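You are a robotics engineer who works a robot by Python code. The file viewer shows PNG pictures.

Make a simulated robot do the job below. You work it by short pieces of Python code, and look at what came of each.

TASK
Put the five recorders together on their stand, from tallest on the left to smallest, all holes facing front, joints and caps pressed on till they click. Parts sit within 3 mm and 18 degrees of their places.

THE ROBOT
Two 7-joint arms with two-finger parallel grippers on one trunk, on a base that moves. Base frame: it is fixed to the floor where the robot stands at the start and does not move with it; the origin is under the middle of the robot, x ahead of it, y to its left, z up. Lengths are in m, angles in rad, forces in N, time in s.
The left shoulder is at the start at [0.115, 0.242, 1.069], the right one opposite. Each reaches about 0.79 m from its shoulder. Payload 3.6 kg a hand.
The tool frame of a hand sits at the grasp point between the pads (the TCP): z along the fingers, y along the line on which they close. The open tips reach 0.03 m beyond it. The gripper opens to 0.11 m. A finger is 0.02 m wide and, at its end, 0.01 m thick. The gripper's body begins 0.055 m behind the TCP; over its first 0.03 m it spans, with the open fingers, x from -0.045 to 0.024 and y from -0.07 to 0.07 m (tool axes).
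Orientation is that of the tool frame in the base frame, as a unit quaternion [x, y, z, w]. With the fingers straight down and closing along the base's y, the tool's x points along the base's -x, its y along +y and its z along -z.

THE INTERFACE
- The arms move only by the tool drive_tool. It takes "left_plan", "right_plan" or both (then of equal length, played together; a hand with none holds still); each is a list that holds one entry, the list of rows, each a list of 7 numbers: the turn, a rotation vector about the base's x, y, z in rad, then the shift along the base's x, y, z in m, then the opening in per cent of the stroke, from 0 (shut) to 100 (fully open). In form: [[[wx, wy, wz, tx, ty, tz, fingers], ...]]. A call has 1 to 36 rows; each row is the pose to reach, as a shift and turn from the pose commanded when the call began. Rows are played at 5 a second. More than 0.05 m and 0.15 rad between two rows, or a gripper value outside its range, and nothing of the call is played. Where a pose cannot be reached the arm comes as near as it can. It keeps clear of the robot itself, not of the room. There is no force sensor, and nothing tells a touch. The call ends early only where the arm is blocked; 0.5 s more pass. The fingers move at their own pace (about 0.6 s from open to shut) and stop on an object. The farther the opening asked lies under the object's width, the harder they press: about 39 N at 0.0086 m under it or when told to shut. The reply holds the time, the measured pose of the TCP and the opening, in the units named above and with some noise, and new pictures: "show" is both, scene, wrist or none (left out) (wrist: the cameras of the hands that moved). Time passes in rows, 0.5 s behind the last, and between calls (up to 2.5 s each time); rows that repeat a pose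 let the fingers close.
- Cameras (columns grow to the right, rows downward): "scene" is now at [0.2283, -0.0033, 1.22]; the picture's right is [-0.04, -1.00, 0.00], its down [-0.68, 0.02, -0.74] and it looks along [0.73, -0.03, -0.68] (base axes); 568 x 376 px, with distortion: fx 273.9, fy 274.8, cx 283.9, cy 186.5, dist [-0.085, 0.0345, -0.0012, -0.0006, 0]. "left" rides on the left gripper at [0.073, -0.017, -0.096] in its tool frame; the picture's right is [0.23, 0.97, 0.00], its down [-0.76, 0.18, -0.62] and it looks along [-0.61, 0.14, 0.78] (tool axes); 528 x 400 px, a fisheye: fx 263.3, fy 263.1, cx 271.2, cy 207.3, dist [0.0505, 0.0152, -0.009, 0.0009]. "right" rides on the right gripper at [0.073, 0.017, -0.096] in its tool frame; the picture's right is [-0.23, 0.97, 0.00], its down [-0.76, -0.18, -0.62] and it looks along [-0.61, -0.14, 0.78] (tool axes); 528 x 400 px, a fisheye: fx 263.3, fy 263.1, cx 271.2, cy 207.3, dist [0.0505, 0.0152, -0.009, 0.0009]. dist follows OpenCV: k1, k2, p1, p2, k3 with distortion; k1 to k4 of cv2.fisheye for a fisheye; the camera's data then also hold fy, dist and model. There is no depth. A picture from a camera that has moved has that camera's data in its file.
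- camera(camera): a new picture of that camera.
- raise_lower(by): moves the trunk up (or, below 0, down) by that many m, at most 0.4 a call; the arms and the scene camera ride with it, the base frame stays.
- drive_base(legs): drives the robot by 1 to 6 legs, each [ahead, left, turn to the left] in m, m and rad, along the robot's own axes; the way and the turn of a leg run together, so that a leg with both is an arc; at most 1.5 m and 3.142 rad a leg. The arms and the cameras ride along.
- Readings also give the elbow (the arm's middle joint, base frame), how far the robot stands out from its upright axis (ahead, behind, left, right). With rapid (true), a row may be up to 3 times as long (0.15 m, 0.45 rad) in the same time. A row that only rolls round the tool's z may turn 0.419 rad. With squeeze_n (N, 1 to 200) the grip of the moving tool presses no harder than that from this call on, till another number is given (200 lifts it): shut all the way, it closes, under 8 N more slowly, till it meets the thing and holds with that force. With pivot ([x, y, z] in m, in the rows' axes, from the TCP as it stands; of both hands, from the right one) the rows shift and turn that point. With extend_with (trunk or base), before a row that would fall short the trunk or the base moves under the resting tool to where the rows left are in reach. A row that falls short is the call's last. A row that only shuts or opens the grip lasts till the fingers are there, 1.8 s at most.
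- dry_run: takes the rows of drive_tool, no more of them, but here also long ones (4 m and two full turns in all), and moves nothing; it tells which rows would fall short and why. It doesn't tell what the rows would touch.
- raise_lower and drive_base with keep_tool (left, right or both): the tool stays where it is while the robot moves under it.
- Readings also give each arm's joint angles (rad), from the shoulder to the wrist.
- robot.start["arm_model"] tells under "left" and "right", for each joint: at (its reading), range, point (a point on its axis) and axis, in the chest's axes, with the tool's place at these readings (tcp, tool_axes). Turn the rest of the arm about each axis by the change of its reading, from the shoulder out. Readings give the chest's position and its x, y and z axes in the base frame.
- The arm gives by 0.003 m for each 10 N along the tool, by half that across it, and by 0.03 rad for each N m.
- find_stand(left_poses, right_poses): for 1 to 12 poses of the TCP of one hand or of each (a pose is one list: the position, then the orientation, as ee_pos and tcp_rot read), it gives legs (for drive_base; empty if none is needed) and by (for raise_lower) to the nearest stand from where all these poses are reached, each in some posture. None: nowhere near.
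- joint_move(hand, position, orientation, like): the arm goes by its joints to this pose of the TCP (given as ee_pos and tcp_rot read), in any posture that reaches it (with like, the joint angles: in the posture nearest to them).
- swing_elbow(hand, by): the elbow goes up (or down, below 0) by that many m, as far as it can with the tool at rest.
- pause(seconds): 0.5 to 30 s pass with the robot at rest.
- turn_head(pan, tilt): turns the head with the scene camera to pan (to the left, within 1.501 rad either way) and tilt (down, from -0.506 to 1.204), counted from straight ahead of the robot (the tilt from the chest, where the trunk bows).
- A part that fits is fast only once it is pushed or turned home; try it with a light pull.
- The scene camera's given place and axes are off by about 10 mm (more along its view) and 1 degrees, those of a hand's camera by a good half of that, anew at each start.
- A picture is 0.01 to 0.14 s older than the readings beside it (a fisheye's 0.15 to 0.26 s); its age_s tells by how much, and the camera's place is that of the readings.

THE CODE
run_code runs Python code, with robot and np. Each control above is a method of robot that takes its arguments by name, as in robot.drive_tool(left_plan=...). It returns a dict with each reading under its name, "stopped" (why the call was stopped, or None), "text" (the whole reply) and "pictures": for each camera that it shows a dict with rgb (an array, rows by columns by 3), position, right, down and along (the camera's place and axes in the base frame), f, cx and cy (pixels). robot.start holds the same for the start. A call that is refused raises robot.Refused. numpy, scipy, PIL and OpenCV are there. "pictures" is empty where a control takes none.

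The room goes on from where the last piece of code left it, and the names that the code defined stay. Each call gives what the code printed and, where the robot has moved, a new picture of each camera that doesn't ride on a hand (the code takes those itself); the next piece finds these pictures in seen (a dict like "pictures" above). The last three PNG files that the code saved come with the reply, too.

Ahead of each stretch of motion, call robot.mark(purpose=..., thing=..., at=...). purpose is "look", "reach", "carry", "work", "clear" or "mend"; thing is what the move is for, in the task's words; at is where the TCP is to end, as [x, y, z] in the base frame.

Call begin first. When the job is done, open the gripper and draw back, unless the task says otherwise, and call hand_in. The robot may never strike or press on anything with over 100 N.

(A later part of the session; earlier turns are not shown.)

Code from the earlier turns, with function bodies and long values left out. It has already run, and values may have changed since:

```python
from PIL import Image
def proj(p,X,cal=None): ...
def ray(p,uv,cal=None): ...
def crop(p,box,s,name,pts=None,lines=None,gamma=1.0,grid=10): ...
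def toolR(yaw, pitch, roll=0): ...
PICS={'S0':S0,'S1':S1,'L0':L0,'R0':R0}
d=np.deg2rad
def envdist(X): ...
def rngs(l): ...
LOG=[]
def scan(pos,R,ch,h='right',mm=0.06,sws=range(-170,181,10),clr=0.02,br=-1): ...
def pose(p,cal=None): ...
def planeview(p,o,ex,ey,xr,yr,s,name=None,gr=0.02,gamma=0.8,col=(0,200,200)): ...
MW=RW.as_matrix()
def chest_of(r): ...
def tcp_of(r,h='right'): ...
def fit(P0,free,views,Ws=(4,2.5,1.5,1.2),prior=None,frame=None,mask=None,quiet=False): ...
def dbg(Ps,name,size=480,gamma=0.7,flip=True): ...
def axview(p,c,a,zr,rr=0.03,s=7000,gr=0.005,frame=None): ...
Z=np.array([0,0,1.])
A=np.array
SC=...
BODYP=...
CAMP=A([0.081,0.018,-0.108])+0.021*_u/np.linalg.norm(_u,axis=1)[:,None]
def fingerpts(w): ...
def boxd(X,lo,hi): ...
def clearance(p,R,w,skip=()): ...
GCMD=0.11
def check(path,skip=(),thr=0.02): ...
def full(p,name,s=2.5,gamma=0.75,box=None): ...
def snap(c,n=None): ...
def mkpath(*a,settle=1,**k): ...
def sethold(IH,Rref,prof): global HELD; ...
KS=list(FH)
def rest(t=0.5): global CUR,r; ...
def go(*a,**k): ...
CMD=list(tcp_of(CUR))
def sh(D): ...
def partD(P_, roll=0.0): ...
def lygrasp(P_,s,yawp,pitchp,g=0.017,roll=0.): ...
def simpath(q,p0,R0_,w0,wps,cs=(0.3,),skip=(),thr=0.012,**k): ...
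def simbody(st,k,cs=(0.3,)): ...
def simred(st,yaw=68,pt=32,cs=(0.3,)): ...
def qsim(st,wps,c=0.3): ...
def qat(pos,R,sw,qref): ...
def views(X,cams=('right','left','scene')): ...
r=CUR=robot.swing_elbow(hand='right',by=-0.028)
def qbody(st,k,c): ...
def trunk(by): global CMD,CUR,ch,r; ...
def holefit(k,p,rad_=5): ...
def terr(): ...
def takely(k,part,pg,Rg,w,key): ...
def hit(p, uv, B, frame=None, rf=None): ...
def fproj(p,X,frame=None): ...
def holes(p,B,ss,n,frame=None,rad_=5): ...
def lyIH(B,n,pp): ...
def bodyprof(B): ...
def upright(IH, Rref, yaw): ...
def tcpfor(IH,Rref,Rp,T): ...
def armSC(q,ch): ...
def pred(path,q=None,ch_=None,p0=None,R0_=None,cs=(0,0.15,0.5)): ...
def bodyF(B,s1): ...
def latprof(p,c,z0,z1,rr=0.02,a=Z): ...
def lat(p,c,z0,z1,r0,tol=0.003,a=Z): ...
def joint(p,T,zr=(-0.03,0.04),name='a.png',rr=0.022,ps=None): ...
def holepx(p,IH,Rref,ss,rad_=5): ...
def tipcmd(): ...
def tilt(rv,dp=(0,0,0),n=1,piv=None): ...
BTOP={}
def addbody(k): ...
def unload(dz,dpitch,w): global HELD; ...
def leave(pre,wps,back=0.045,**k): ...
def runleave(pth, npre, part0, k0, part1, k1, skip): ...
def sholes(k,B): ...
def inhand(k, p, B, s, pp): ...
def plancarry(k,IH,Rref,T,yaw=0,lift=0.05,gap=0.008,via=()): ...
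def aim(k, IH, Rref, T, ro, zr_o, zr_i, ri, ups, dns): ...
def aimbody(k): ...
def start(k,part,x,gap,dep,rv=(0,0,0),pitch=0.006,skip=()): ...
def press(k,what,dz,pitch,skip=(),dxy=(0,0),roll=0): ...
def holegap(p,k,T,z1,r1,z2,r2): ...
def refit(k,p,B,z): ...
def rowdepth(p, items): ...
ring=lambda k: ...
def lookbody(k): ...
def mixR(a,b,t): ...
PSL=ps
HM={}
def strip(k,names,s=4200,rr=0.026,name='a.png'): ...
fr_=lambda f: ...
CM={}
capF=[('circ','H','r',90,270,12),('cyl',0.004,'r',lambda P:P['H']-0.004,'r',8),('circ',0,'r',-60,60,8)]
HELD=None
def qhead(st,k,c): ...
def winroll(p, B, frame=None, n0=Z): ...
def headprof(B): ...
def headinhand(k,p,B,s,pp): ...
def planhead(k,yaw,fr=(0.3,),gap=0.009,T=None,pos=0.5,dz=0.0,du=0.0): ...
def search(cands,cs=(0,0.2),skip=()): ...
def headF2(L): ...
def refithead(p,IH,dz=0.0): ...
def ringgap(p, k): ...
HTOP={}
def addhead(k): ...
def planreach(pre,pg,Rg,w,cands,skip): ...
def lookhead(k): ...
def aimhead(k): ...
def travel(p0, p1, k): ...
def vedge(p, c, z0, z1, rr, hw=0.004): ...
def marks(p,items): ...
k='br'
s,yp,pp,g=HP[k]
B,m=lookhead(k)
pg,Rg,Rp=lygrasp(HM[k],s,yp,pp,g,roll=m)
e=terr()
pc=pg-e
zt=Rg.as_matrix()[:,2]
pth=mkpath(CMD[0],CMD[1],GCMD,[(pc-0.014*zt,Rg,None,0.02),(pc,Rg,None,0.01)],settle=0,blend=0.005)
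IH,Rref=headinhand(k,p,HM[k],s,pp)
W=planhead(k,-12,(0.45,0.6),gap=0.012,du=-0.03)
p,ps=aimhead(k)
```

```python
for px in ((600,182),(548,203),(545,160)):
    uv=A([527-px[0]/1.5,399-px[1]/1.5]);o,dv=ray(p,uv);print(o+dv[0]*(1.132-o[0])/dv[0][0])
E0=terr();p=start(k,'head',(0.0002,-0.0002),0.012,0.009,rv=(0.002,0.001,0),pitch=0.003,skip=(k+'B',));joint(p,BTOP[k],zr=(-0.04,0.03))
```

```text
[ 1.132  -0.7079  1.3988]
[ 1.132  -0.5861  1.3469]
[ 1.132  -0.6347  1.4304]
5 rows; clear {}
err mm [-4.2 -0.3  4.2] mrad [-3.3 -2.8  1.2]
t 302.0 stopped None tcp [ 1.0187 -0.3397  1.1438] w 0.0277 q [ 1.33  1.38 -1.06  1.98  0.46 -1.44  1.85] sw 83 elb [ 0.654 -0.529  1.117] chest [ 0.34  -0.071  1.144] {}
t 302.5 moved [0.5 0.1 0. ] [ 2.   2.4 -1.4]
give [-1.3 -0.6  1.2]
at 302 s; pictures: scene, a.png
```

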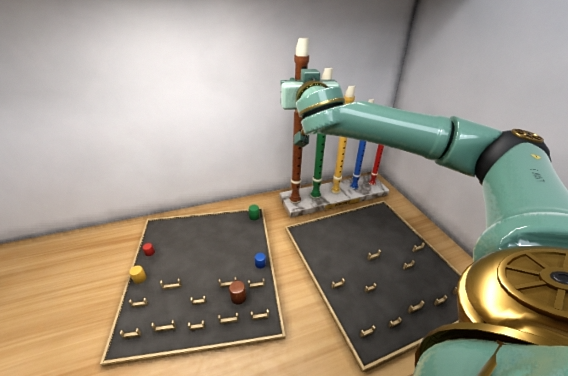

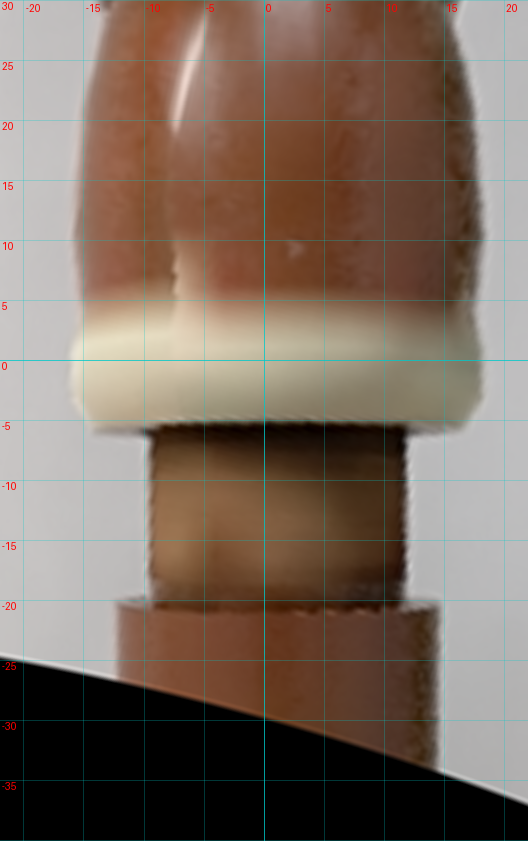

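```python
p=press(k,'joint of head and body',0.014,0.008,skip=(k+'B',));joint(p,BTOP[k],zr=(-0.04,0.03));I=refithead(p,IH)
```

```text
6 rows; clear {}
err mm [-2.6 -1.9  5.7] mrad [-4.1 -7.7 -3. ]
t 304.1 stopped None tcp [ 1.0207 -0.3414  1.1315] w 0.0277 q [ 1.31  1.38 -1.06  1.98  0.43 -1.43  1.87] sw 84 elb [ 0.655 -0.525  1.116] chest [ 0.339 -0.071  1.144] {}
t 304.6 moved [-0.2  0.2 -0.1] [ 0.1 -0.   2.8]
give [-0.5 -2.1  2.6] tilt 0.0043 0.002
u=0.0226(0.2) v=-0.0003(0.1) z=-0.0579(0.1) tv=0.0015(1.8) rr=0.0168(0.1) rs=0.0164(0.1) rm=0.0141(0.1) rc=0.0168(0.2) [('R93', 37, 38, 0.15)]
in hand [ 1.1 -0.   0.1]
tilt 0.003969111271969785 0.0005627029722319486
at 305 s; pictures: scene, a.png
```

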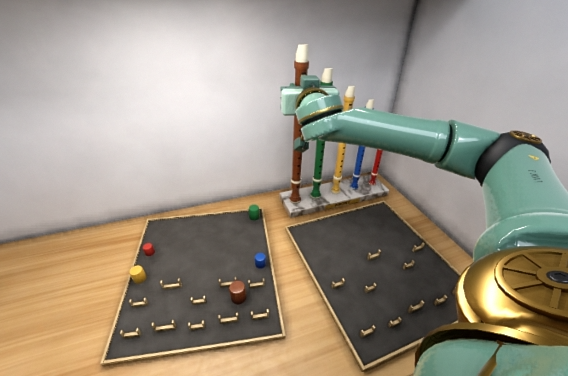

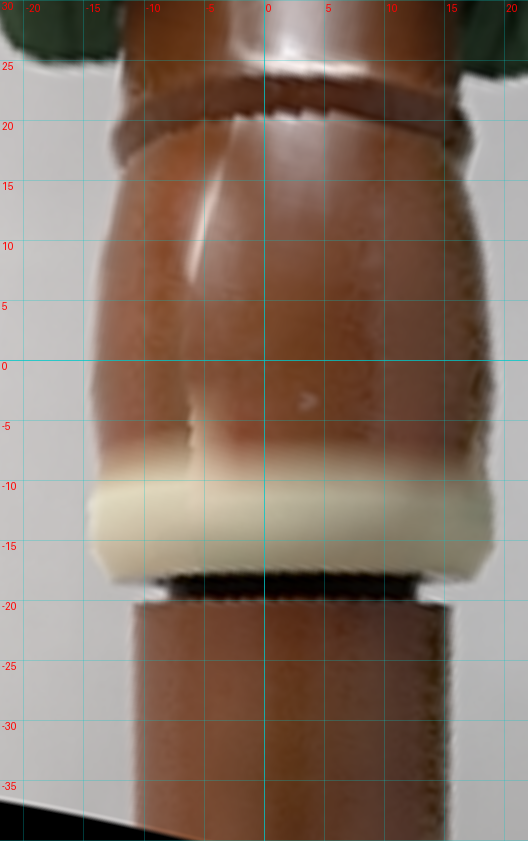

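```python
p=press(k,'joint of head and body',0.0075,0.007,skip=(k+'B',));joint(p,BTOP[k],zr=(-0.04,0.02));addhead('br')
print(views(A([1.0,-0.4,1.40]))[:12]);print(views(A([1.13,-0.586,1.35]))[:12]);full(p,'b.png',2.4,gamma=0.55);full(PICS['S0'],'c.png',2.2)
```

```text
3 rows; clear {}
err mm [-4.5  0.1 10.5] mrad [ -2.8 -20.9  -3.1]
t 305.3 stopped None tcp [ 1.0192 -0.3394  1.1289] w 0.0277 q [ 1.3   1.38 -1.07  1.98  0.41 -1.43  1.89] sw 85 elb [ 0.656 -0.525  1.117] chest [ 0.338 -0.071  1.144] {}
t 305.8 moved [0. 0. 0.] [ 0.7 -3.1  1.4]
give [-2.2 -0.3  7.5] tilt -0.005 0.0
br head top [ 1.0418 -0.3437  1.2259]
[(0.32, 'R91', [266.0, 390.0], [0.94, -0.31, 1.1]), (0.338, 'R92', [272.0, 394.0], [0.94, -0.31, 1.08]), (0.915, 'R1', [473.0, 387.0], [0.18, -0.5, 1.0])]
[(0.384, 'R81', [248.0, 350.0], [0.92, -0.46, 1.05]), (0.388, 'R86', [195.0, 330.0], [0.93, -0.39, 1.09]), (0.393, 'R76', [296.0, 363.0], [0.92, -0.54, 1.02]), (0.397, 'R82', [251.0, 357.0], [0.92, -0.46, 1.04]), (0.401, 'R87', [202.0, 340.0], [0.93, -0.39, 1.07]), (0.407, 'R77', [299.0, 371.0], [0.93, -0.54, 1.0]), (0.408, 'R83', [252.0, 360.0], [0.92, -0.46, 1.02]), (0.409, 'R88', [205.0, 343.0], [0.93, -0.39, 1.05]), (0.415, 'R78', [298.0, 375.0], [0.92, -0.53, 0.99]), (0.42, 'R91', [162.0, 266.0], [0.94, -0.31, 1.1]), (0.425, 'R70', [352.0, 380.0], [0.93, -0.6, 0.98]), (0.432, 'R71', [352.0, 383.0], [0.93, -0.6, 0.97])]
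at 306 s; pictures: scene, a.png, b.png, c.png
```

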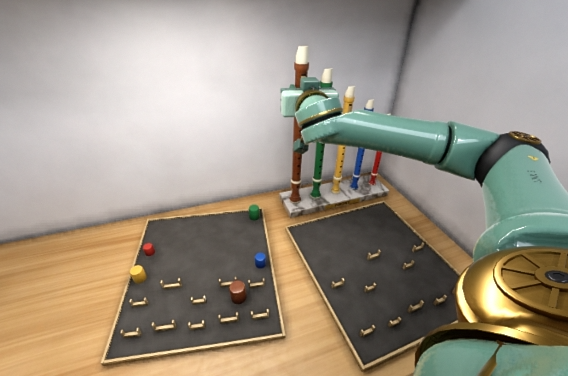

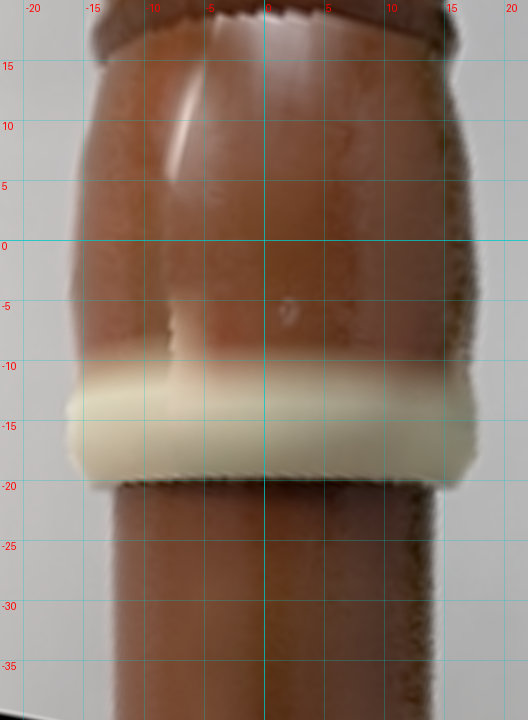

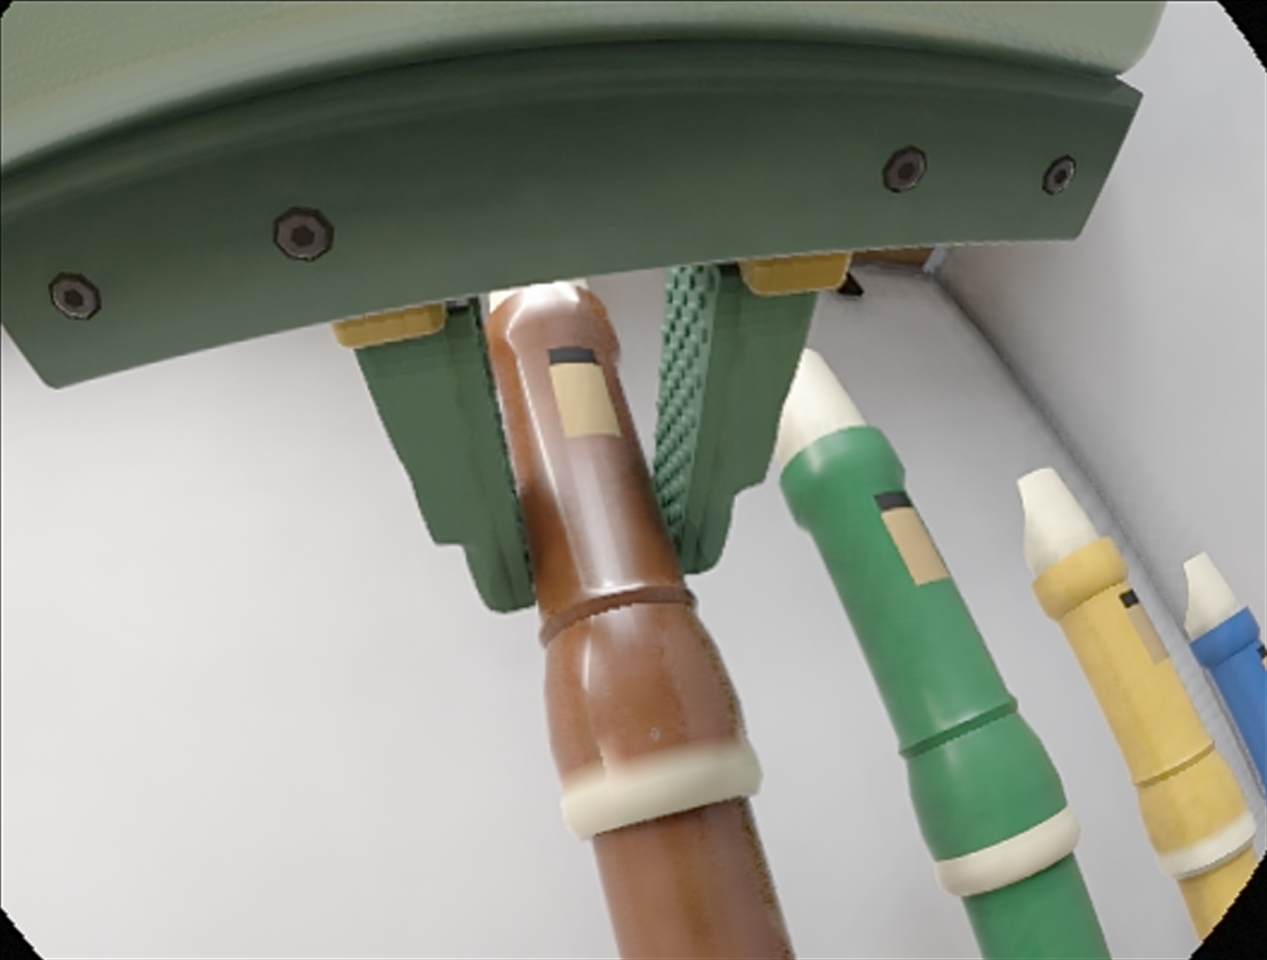

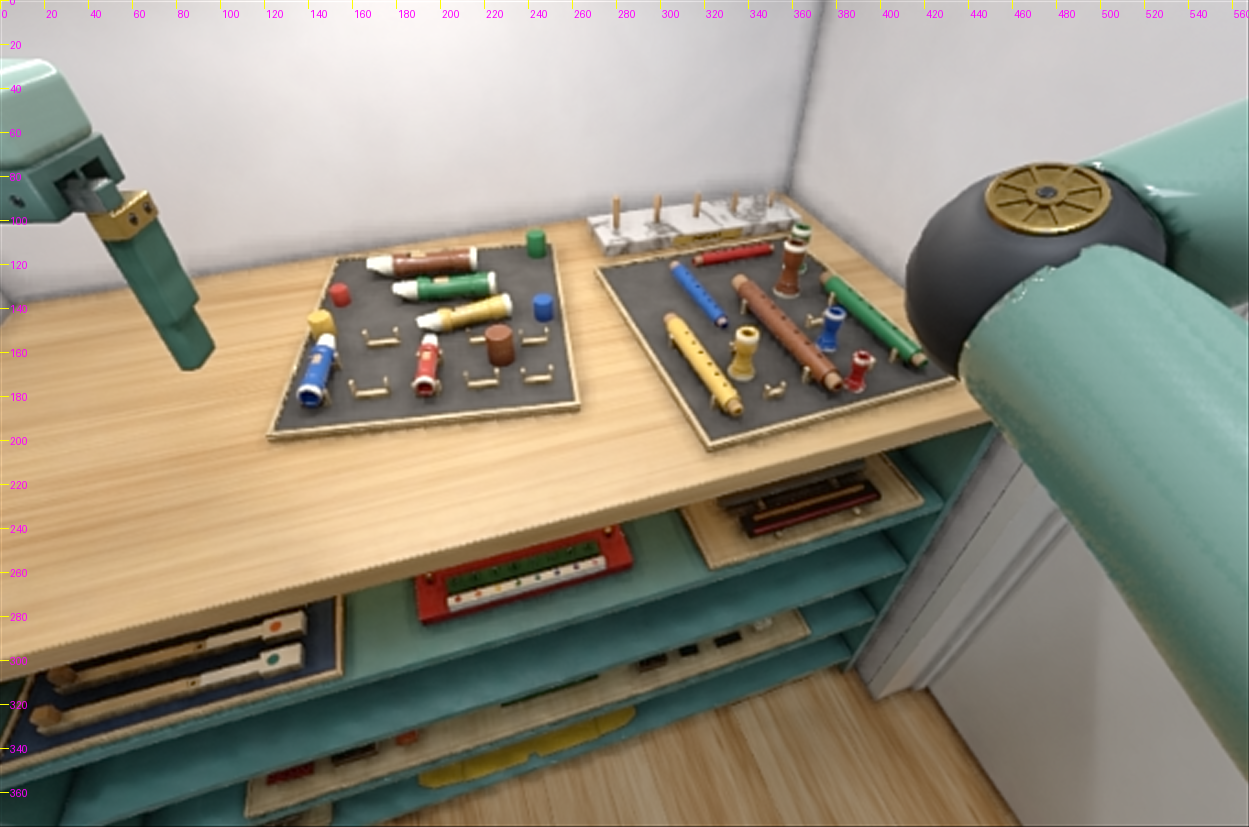

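```python
print(CUR['head pan, tilt'])
robot.mark(purpose='look',thing='wall shelf above the stand',at=[round(float(x),4) for x in MW@CMD[0]])
r=CUR=robot.turn_head(pan=-0.80,tilt=0.12);ps=snap('scene',8);full(ps,'a.png',2.6)
```

```text
[-0.752, 0.621]
at 307 s; pictures: scene, a.png
```

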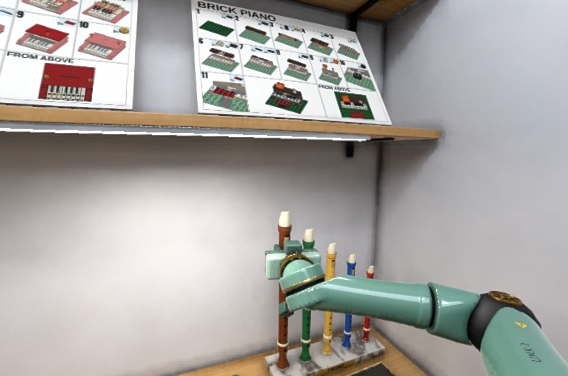

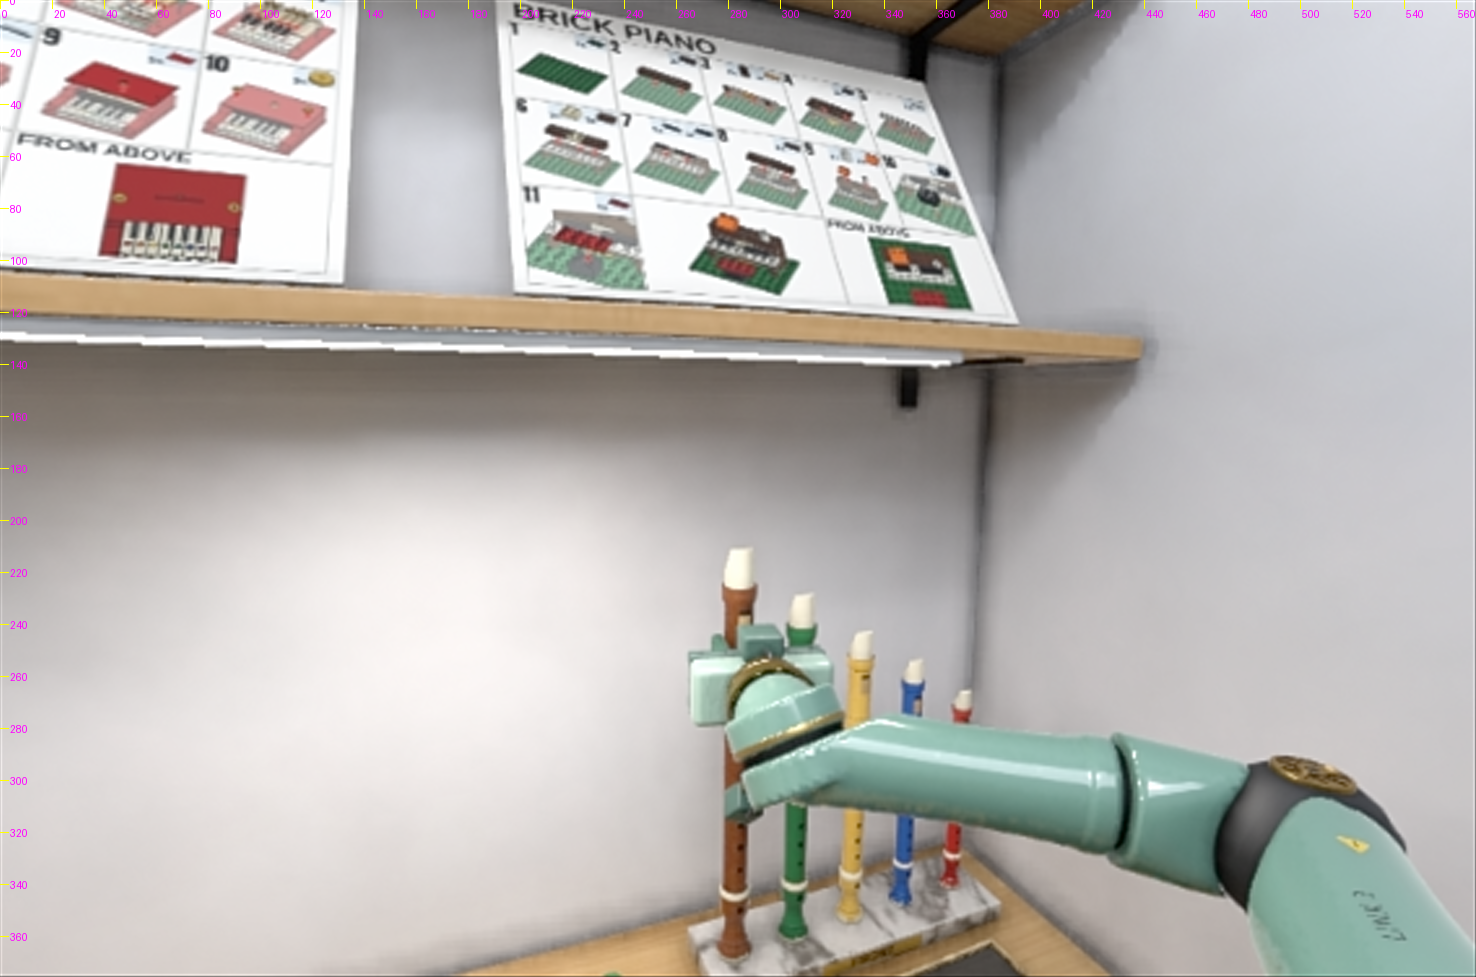

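```python
print(pose(ps)[0])
def onv(p,uv,v):
    o,dv=ray(p,A(uv,float));return o+dv[0]*(v-o[1])/dv[0][1]
def onu(p,uv,u):
    o,dv=ray(p,A(uv,float));return o+dv[0]*(u-o[0])/dv[0][0]
a_=onv(ps,(439,138),-0.705);print('front bottom',a_,'top',onv(ps,(439,130),-0.705),'back corner',onu(ps,(381,140.5),1.132),'bracket',onu(ps,(350,156),1.125))
for uv in ((0,121),(200,126.5),(300,131)): print('front edge',onu(ps,uv,a_[0]))
for uv in ((0,131.5),(200,136),(362,141)):
    for u_ in (0.9,0.95,1.0): print('strip',np.round(onu(ps,uv,u_),3),end=' ')
    print()
crop(ps,(300,110,450,165),10,'a.png',gamma=0.8)
```

```text
[ 0.449  -0.1026  1.3551]
front bottom [ 0.9221 -0.705   1.3998] top [ 0.9235 -0.705   1.4192] back corner [ 1.132  -0.7073  1.4011] bracket [ 1.125  -0.5865  1.3515]
front edge [0.9221 0.1166 1.3961]
front edge [ 0.9221 -0.1446  1.3986]
front edge [ 0.9221 -0.3262  1.3982]
strip [0.9   0.108 1.381] strip [0.95  0.131 1.384] strip [1.    0.154 1.387] 
strip [ 0.9   -0.142  1.382] strip [ 0.95  -0.147  1.385] strip [ 1.    -0.151  1.388] 
strip [ 0.9   -0.453  1.383] strip [ 0.95  -0.492  1.386] strip [ 1.    -0.531  1.389]
at 307 s; pictures: a.png
```

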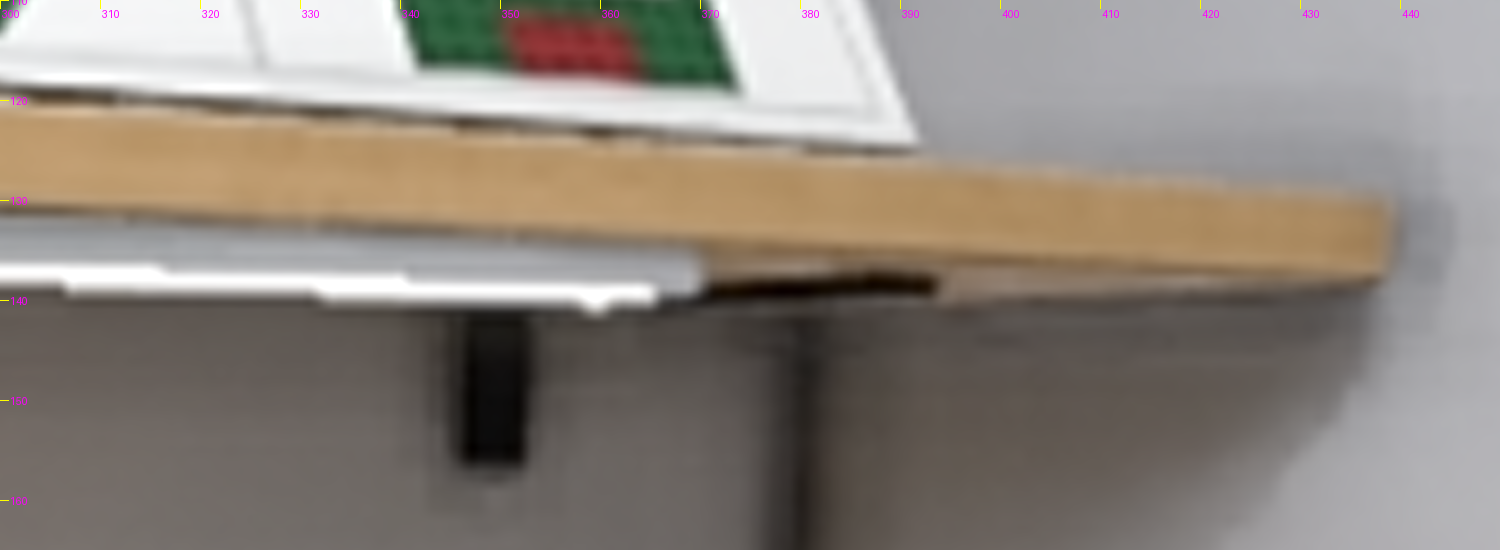

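```python
for z_ in np.unique(np.round(BODYP[:,2],3)): m_=np.abs(BODYP[:,2]-z_)<1e-3;print(z_,np.round(BODYP[m_].min(0)[:2],3),np.round(BODYP[m_].max(0)[:2],3),end=' | ')
print([n for n in PICS if n[0]=='S'])
def overlay(ps_,tp,tR,size=760,hf=55):
    M=tR.as_matrix();c=proj(ps_,tp-0.11*M[:,2])[0];X=np.vstack([BODYP,CAMP])
    return np.array(crop(ps_,(c[0]-hf,c[1]-hf,c[0]+hf,c[1]+hf),size/2/hf,None,pts=None,grid=0,lines=[proj(ps_,tp+A(L_)@M.T) for L_ in ([[-0.047,0,-0.055],[-0.047,0,-0.21]],[[0,0,0.03],[0,0,-0.21]])]+[proj(ps_,tp+A([x,x+1e-4])@M.T) for x in CAMP]).resize((size,size)))
byt=lambda n:[l for l in LOG if abs(l[0]-n)<0.35][-1]
T1=overlay(PICS['S9'],A([1.040,-0.354,0.9226]),toolR(d(90),d(33)));l=byt(229.0);T2=overlay(PICS['S18'],l[2],l[3],hf=45)
Image.fromarray(np.hstack([T1,T2])).save('a.png')
```

```text
-0.21 [-0.047 -0.046] [0.047 0.047] | -0.19 [-0.047 -0.046] [0.047 0.047] | -0.17 [-0.047 -0.046] [0.047 0.047] | -0.15 [-0.035 -0.034] [0.035 0.035] | -0.13 [-0.035 -0.034] [0.035 0.035] | -0.12 [-0.045 -0.07 ] [0.024 0.07 ] | -0.095 [-0.045 -0.07 ] [0.024 0.07 ] | -0.075 [-0.045 -0.07 ] [0.024 0.07 ] | -0.055 [-0.024 -0.07 ] [0.024 0.07 ] | ['S0', 'S1', 'S2', 'S3', 'S4', 'S6', 'S7', 'S8', 'S9', 'S10', 'S11', 'S12', 'S13', 'S14', 'S15', 'S16', 'S17', 'S18', 'S19', 'S20', 'S21', 'S22', 'S23', 'S24']
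at 307 s; pictures: a.png
```

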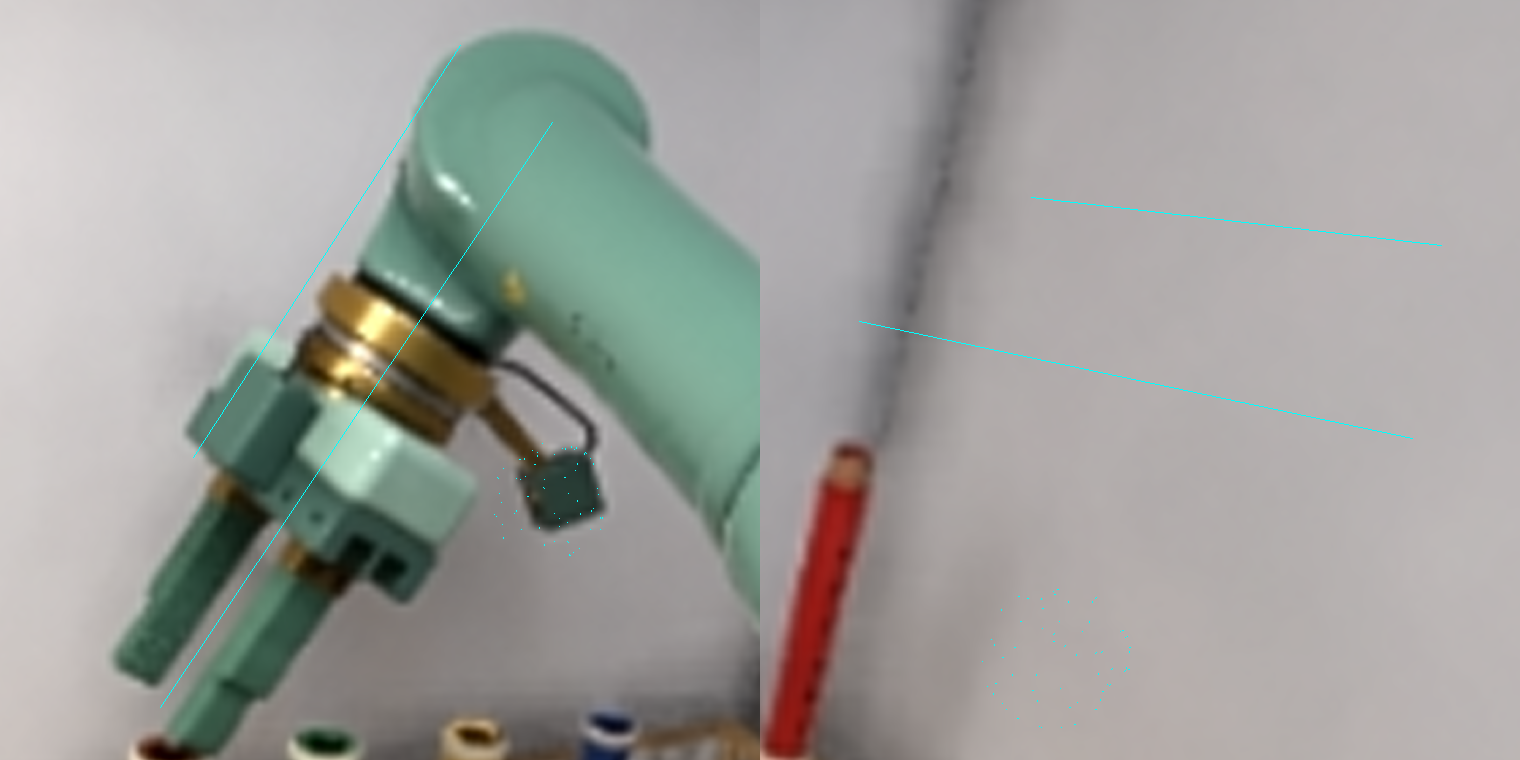

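```python
_clearance=clearance;_envdist=envdist
def shelfd(X): return np.minimum(boxd(X,[0.92,-1,1.396],[1.2,1,1.7]),boxd(X,[0.93,-1,1.382],[1.2,1,1.7]))
def tabled(X):
    # left tray (with its rim) at 0.789, bare table at 0.777
    c,s_=np.cos(-0.153),np.sin(-0.153);Y=np.c_[(X[:,0]-0.868)*c+(X[:,1]+0.055)*s_,-(X[:,0]-0.868)*s_+(X[:,1]+0.055)*c,X[:,2]]
    return np.minimum(np.minimum(boxd(Y,[-0.19,-0.165,0],[0.19,0.165,0.787]),boxd(X,[0.54,-1,0],[1.2,1,0.777])),boxd(X,[0.57,-0.63,0],[0.99,-0.29,0.789]))
def clearance(p,R,w,skip=()):
    out=_clearance(p,R,w,tuple(skip)+('tray',));M=R.as_matrix();sets={'fing':p+fingerpts(w)@M.T,'body':p+BODYP@M.T,'cam':p+CAMP@M.T}
    if HELD is not None: sets['held']=p+HELD@M.T
    for nm,f in (('shelf',shelfd),('tray',tabled)):
        if nm not in skip: out[nm]=min((f(X).min(),sn) for sn,X in sets.items())
    return out
def envdist(X): return dict(_envdist(X),shelf=shelfd(X))
HELD=None
for kk in KS: print(kk,np.round(HTOP[kk],4),{a:round(CM[kk][a],4) for a in('u','v','z','H','r')})
for i in (12,13,14,15): print(np.round(SC['p%d'%i][1],3),end=' ')
print()
def capgrasp(C,yaw,pitch,dep,g): R=toolR(d(yaw),d(pitch));return A([C['u'],C['v'],C['z']+C['H']-dep])-g*R.as_matrix()[:,2],R
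CP={'gr':(10,54,0.009,0.019,0),'br':(28,63,0.009,0.020,-6),'bl':(20,46,0.008,0.020,0),'ye':(35,48,0.008,0.020,0),'re':(32,45,0.007,0.021,-6)}
ch=chest_of(CUR)
for kk,(yaw,pt,dep,g,yp) in CP.items():
    C=CM[kk];C['z']=0.7868;w=2*C['r']+0.014
    for y_ in (yaw,yaw+25,yaw-20):
        pg,Rg=capgrasp(C,y_,pt,dep,g);print(kk,y_,rngs(scan(pg,Rg,ch)),check([(pg,Rg,w)],skip=(kk+'C',),thr=0.012))
    Rp=toolR(d(yp),d(pt));pl=HTOP[kk]+[0,0,0.007+C['H']-dep]-g*Rp.as_matrix()[:,2];print('   place',np.round(pl,3),rngs(scan(pl,Rp,ch,clr=0.0)),check([(pl,Rp,w),(pl-[0,0,C['H']+0.012],Rp,w)],skip=(kk+'H',),thr=0.035))
```

```text
br [ 1.0418 -0.3437  1.2259] {'u': 0.7837, 'v': -0.1186, 'z': 0.7873, 'H': 0.0379, 'r': 0.0155}
gr [ 1.0419 -0.4112  1.1751] {'u': 1.0222, 'v': -0.2132, 'z': 0.7867, 'H': 0.0321, 'r': 0.0149}
ye [ 1.0426 -0.4794  1.131 ] {'u': 0.8998, 'v': 0.0855, 'z': 0.7876, 'H': 0.029, 'r': 0.0137}
bl [ 1.043  -0.5472  1.0918] {'u': 0.8549, 'v': -0.1857, 'z': 0.786, 'H': 0.027, 'r': 0.0121}
re [ 1.0432 -0.6152  1.0437] {'u': 0.9731, 'v': 0.0666, 'z': 0.7851, 'H': 0.023, 'r': 0.0109}
[ 0.797 -0.026  0.804] [ 0.794 -0.052  0.804] [0.825 0.065 0.804] [0.828 0.092 0.804] 
gr 10 -130..-120,-40..-40,40..130 {'blC': (0.0075, 'cam', 0), 'tray': (0.0084, 'fing', 0)}
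gr 35 -130..-30,30..130,160..160 {'tray': (0.0084, 'fing', 0)}
gr -10 40..130 {'blC': (-0.0028, 'cam', 0), 'tray': (0.0084, 'fing', 0)}
   place [ 1.027 -0.411  1.216] -160..140 {'yeH': (0.033, 'fing', 1), 'brH': (0.0144, 'fing', 1), 'shelf': (0.0312, 'body', 0)}
br 28 -20..120 {'p4': (-0.0006, 'fing', 0), 'tray': (0.0043, 'cam', 0)}
br 53 -10..120 {'p3': (0.0097, 'fing', 0), 'p4': (0.0027, 'fing', 0), 'p9': (0.0098, 'fing', 0), 'tray': (0.0043, 'cam', 0)}
br 8 -30..10,50..90 {'p4': (0.0066, 'fing', 0), 'tray': (0.0043, 'cam', 0)}
   place [ 1.024 -0.342  1.271] -150..130 {'shelf': (0.0165, 'body', 0)}
bl 20 -20..-10,50..120,140..150 {'tray': (0.0047, 'fing', 0)}
bl 45 -130..-130,50..160 {'tray': (0.0047, 'fing', 0)}
bl 0 -20..-10,50..120 {'brC': (0.0049, 'body', 0), 'tray': (0.0047, 'fing', 0)}
   place [ 1.029 -0.547  1.132] -170..140,170..180 {'yeH': (0.0198, 'fing', 1)}
ye 35 30..130 {'p7': (0.0091, 'cam', 0), 'tray': (0.0067, 'fing', 0)}
ye 60 30..130 {'p12': (0.0094, 'cam', 0), 'tray': (0.0067, 'fing', 0)}
ye 15 30..140 {'tray': (0.0067, 'fing', 0)}
   place [ 1.028 -0.479  1.172] -170..140 {'blH': (0.0319, 'fing', 1), 'grH': (0.0173, 'fing', 1)}
re 32 -20..130 {'tray': (0.0024, 'fing', 0)}
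re 57 -30..130 {'tray': (0.0024, 'fing', 0)}
re 12 -10..140 {'tray': (0.0024, 'fing', 0)}
   place [ 1.028 -0.614  1.082] -170..140,170..180 {'right': (0.019, 'body', 0), 'blH': (0.0211, 'fing', 1)}
at 307 s; pictures: none, as the robot has not moved
```

```python
capF2=[('circ','H','r',100,260,12),('cyl',0.003,'r',lambda P:P['H']-0.003,'r',8)]
CM['br']=fit(CM['br'],['u','v','H','r'],[(PICS[n],capF2) for n in('R68','R69','R74','R79')],Ws=(4,2,1.2))
CM['gr']=fit(CM['gr'],['u','v','H','r'],[(PICS[n],capF2) for n in('R79','R84')]+[(PSL,capF)],Ws=(4,2,1.2))
dbg([CM['br'],CM['gr']],'a.png',390)
I_=[]
for n in ('R79','R69','R74'):
    q_=PICS[n];I=planeview(q_,A([0,0,0.806]),A([0,-1.,0]),A([1.,0,0]),(0.07,0.19),(0.715,0.845),4400,None,gr=0.01);I_.append(np.array(I))
Image.fromarray(np.hstack(I_)).save('b.png')
```

```text
u=0.7851(0.1) v=-0.1192(0.1) H=0.0362(0.1) r=0.0159(0.1) [('R68', 9, 28, 0.71), ('R69', 23, 28, 0.25), ('R74', 28, 28, 0.22), ('R79', 19, 28, 0.27)]
u=1.0219(0.4) v=-0.2128(0.3) H=0.0315(0.4) r=0.0151(0.1) [('R79', 21, 28, 0.49), ('R84', 27, 28, 0.24), ('S16', 36, 36, 0.3)]
at 307 s; pictures: a.png, b.png
```

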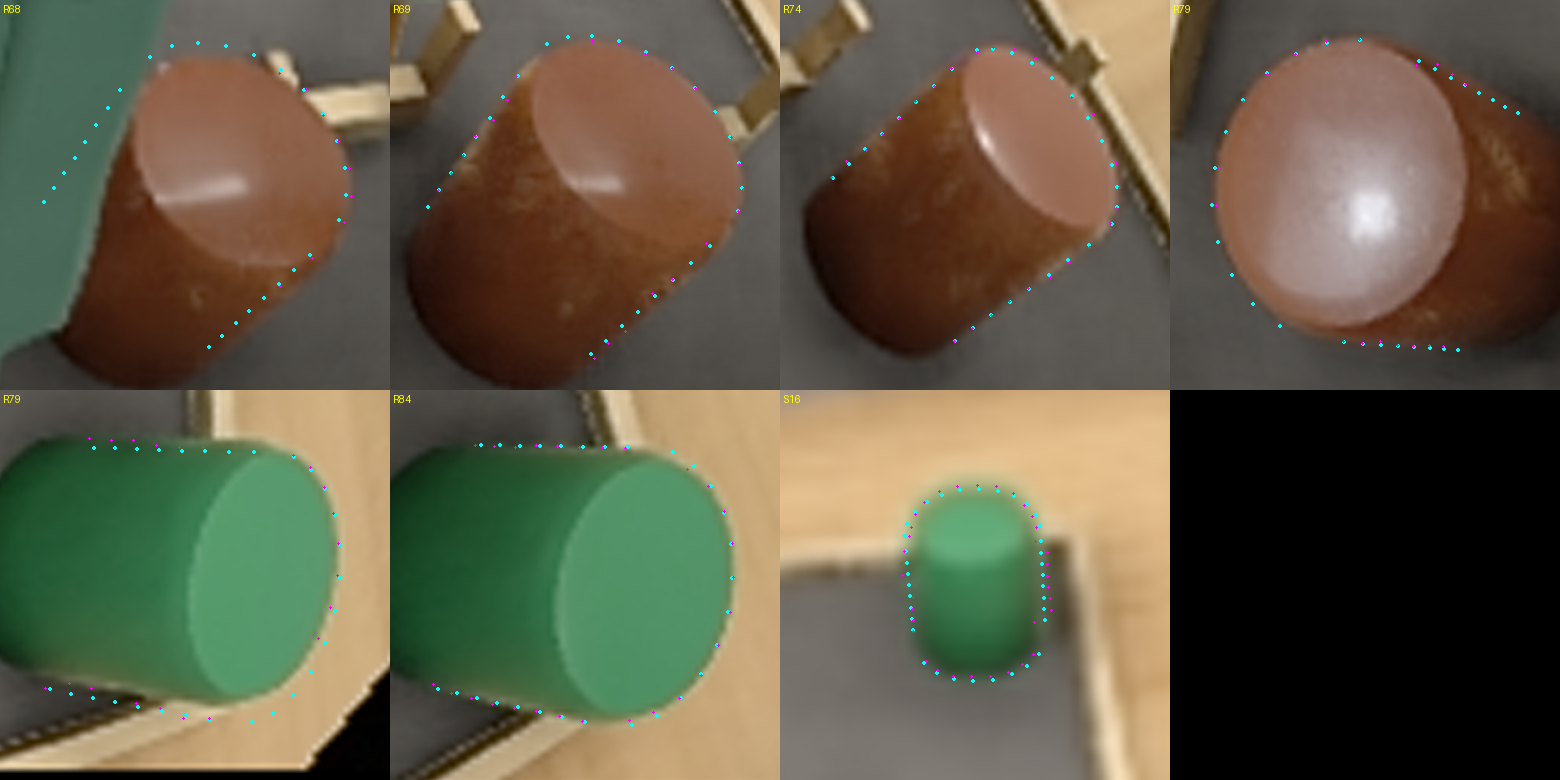

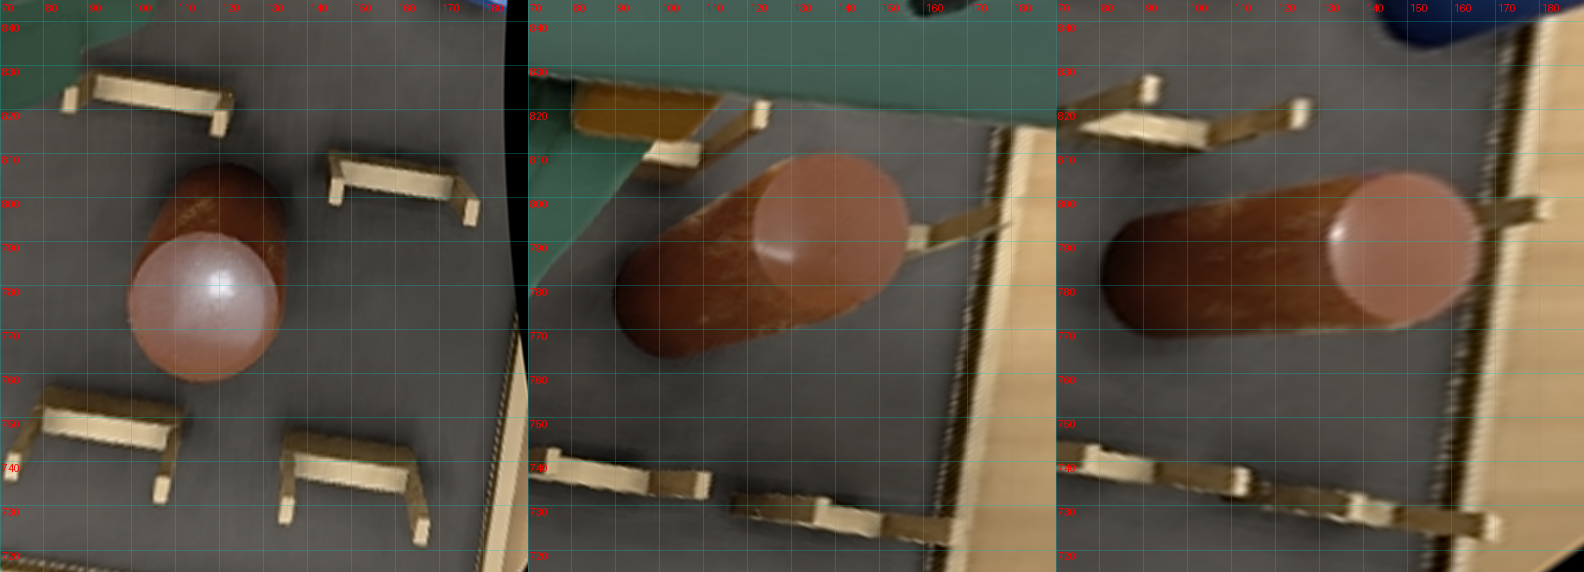

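```python
ims=[]
for kk,n in (('re','R76'),('bl','R81'),('ye','R86'),('gr','R91'),('br','S24')):
    ims.append(np.array(axview(PICS[n],HTOP[kk],Z,(-0.05,0.012),rr=0.02,s=8500,gr=0.005)))
Image.fromarray(np.hstack(ims)).save('a.png')
for i,X in {3:(0.818,-0.121),4:(0.802,-0.1465),9:(0.7345,-0.107),10:(0.730,-0.1355)}.items(): SC['p%d'%i]=(A([*X,0.787]),A([*X,0.8045]),0.003)
CP={'gr':(30,54,0.009,0.019,0),'br':(-2,62,0.0085,0.020,-4),'bl':(25,46,0.008,0.020,0),'ye':(30,48,0.008,0.020,0),'re':(30,45,0.0065,0.021,-6)}
k='bl';yaw,pt,dep,g,yp=CP[k];pg,Rg=capgrasp(CM[k],yaw,pt,dep,g);wo=2*CM[k]['r']+0.014
pre=unload(0.007,0.017,0.043)
def planreach2(pre,pg,Rg,w,cands,hov=0.028):
    P_=[]
    for m,f in cands:
        pth=leave(pre,[(A(m),mixR(CMD[1],Rg,f),None),(pg+[0,0,hov+0.022],Rg,w),(pg+[0,0,hov],Rg,None)],blend=0.035);print(m,f,len(pth),check(pth[4:],thr=0.025));pred(pth,cs=(0,0.2));P_.append(pth)
    return P_
P_=planreach2(pre,pg,Rg,wo,[([0.91,-0.26,1.0],0.5),([0.91,-0.26,1.0],0.8)])
```

```text
[0.91, -0.26, 1.0] 0.5 14 {'blC': (0.0096, 'fing', 9)}
  c 0 [ 1.01  1.32 -1.34  2.29  0.61 -1.16  1.66] sw 95 maxerr 0.0000 minmarg 0.14 q6 [-1.57 -1.16] {}
  c 0.2 [ 0.72  1.29 -1.02  2.29  0.64 -1.19  1.57] sw 90 maxerr 0.0000 minmarg 0.14 q6 [-1.57 -1.19] {}
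[0.91, -0.26, 1.0] 0.8 16 {'blC': (0.0096, 'fing', 11)}
  c 0 [ 0.99  1.32 -1.32  2.29  0.61 -1.16  1.65] sw 95 maxerr 0.0000 minmarg 0.17 q6 [-1.55 -1.16] {}
  c 0.2 [ 0.69  1.28 -0.98  2.29  0.64 -1.19  1.56] sw 89 maxerr 0.0000 minmarg 0.17 q6 [-1.55 -1.17] {}
at 307 s; pictures: a.png
```

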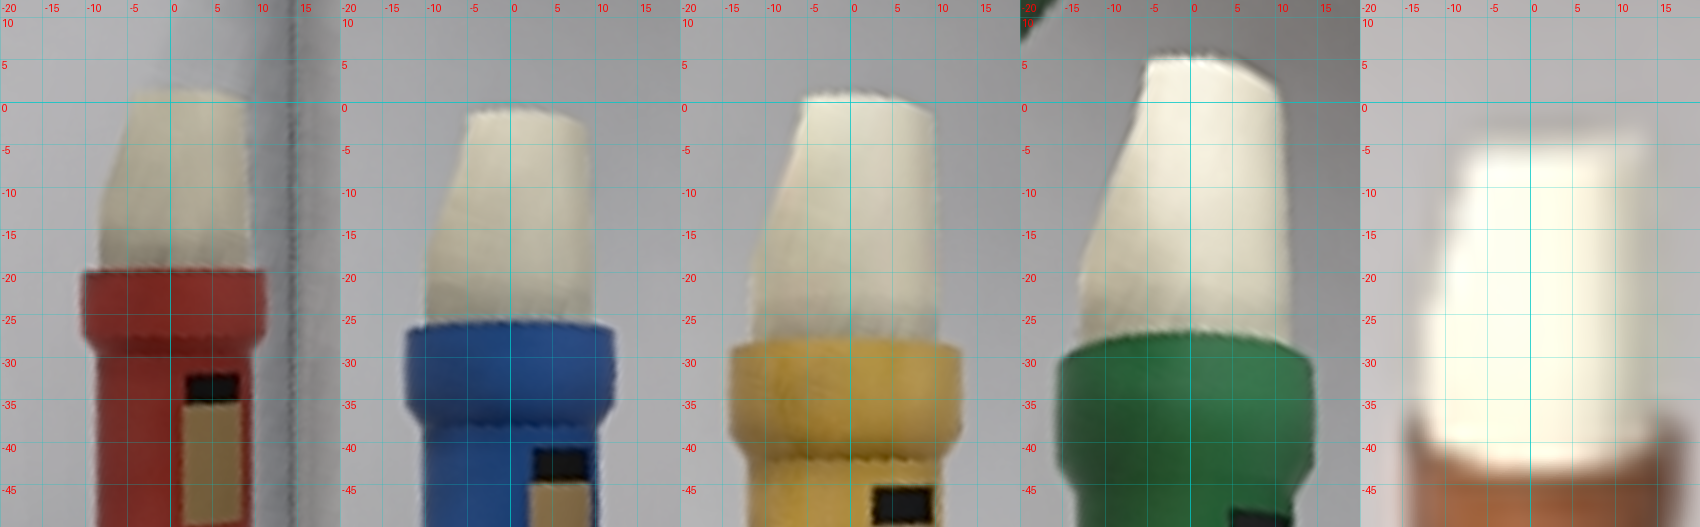

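```python
COL={'re':1.0240,'bl':1.0655,'ye':1.1023,'gr':1.1438,'br':1.1885};BK={'re':0.0205,'bl':0.0243,'ye':0.028,'gr':0.0315,'br':0.035};RB={'re':0.0087,'bl':0.0099,'ye':0.0111,'gr':0.0124,'br':0.0135}
for kk in KS: HTOP[kk][2]=COL[kk]+BK[kk]
pth=P_[0];go([],extra=pth,dry=True,skip=('brH',))
capF3=[('circ','H','r',-180,170,30),('cyl',0.003,'r',lambda P:P['H']-0.003,'r',8),('circ',0,'r',-60,60,10)]
def lookcap(k):
    rest();p=snap('right');full(p,'b.png',1.8);C=fit(CM[k],['u','v'],[(p,capF3)],Ws=(7,4,2),quiet=True)
    C=fit(C,['u','v','z','H','r'],[(p,capF3)],Ws=(3,2,1.2),prior={'z':(0.7868,0.0003)});dbg([C],'a.png',600);return C
runleave(pth,2,'head','br','cap','bl',('brH',));C=lookcap(k)
```

```text
14 rows; clear {'blC': (0.0096, 'fing', 13), 'grH': (0.0197, 'fing', 1)}
every row is in reach
2 rows; clear {'grH': (0.0197, 'fing', 1)}
err mm [-1.8 -0.7  2.4] mrad [ 0.7  4.  -1.7]
t 308.1 stopped None tcp [ 1.021  -0.3401  1.1274] w 0.0429 q [ 1.3   1.38 -1.06  1.98  0.43 -1.44  1.89] sw 84 elb [ 0.656 -0.525  1.117] chest [ 0.34  -0.071  1.145] {}
12 rows; clear {'blC': (0.0096, 'fing', 11)}
err mm [-1.2  0.6  3.8] mrad [-1.5  0.8  4.5]
t 311.0 stopped None tcp [ 0.8406 -0.1912  0.8515] w 0.0385 q [ 1.02  1.31 -1.36  2.28  0.58 -1.15  1.66] sw 96 elb [ 0.652 -0.518  1.07 ] chest [ 0.34  -0.071  1.144] {'table': 0.064}
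t 311.5 moved [ 0.3 -0.1  0.2] [-0.9 -1.9 -2.7]
u=0.8577(0.5) v=-0.1849(0.2) z=0.7868(0.3) H=0.0277(0.1) r=0.0121(0.1) [('R95', 47, 56, 0.24)]
at 312 s; pictures: scene, b.png, a.png
```

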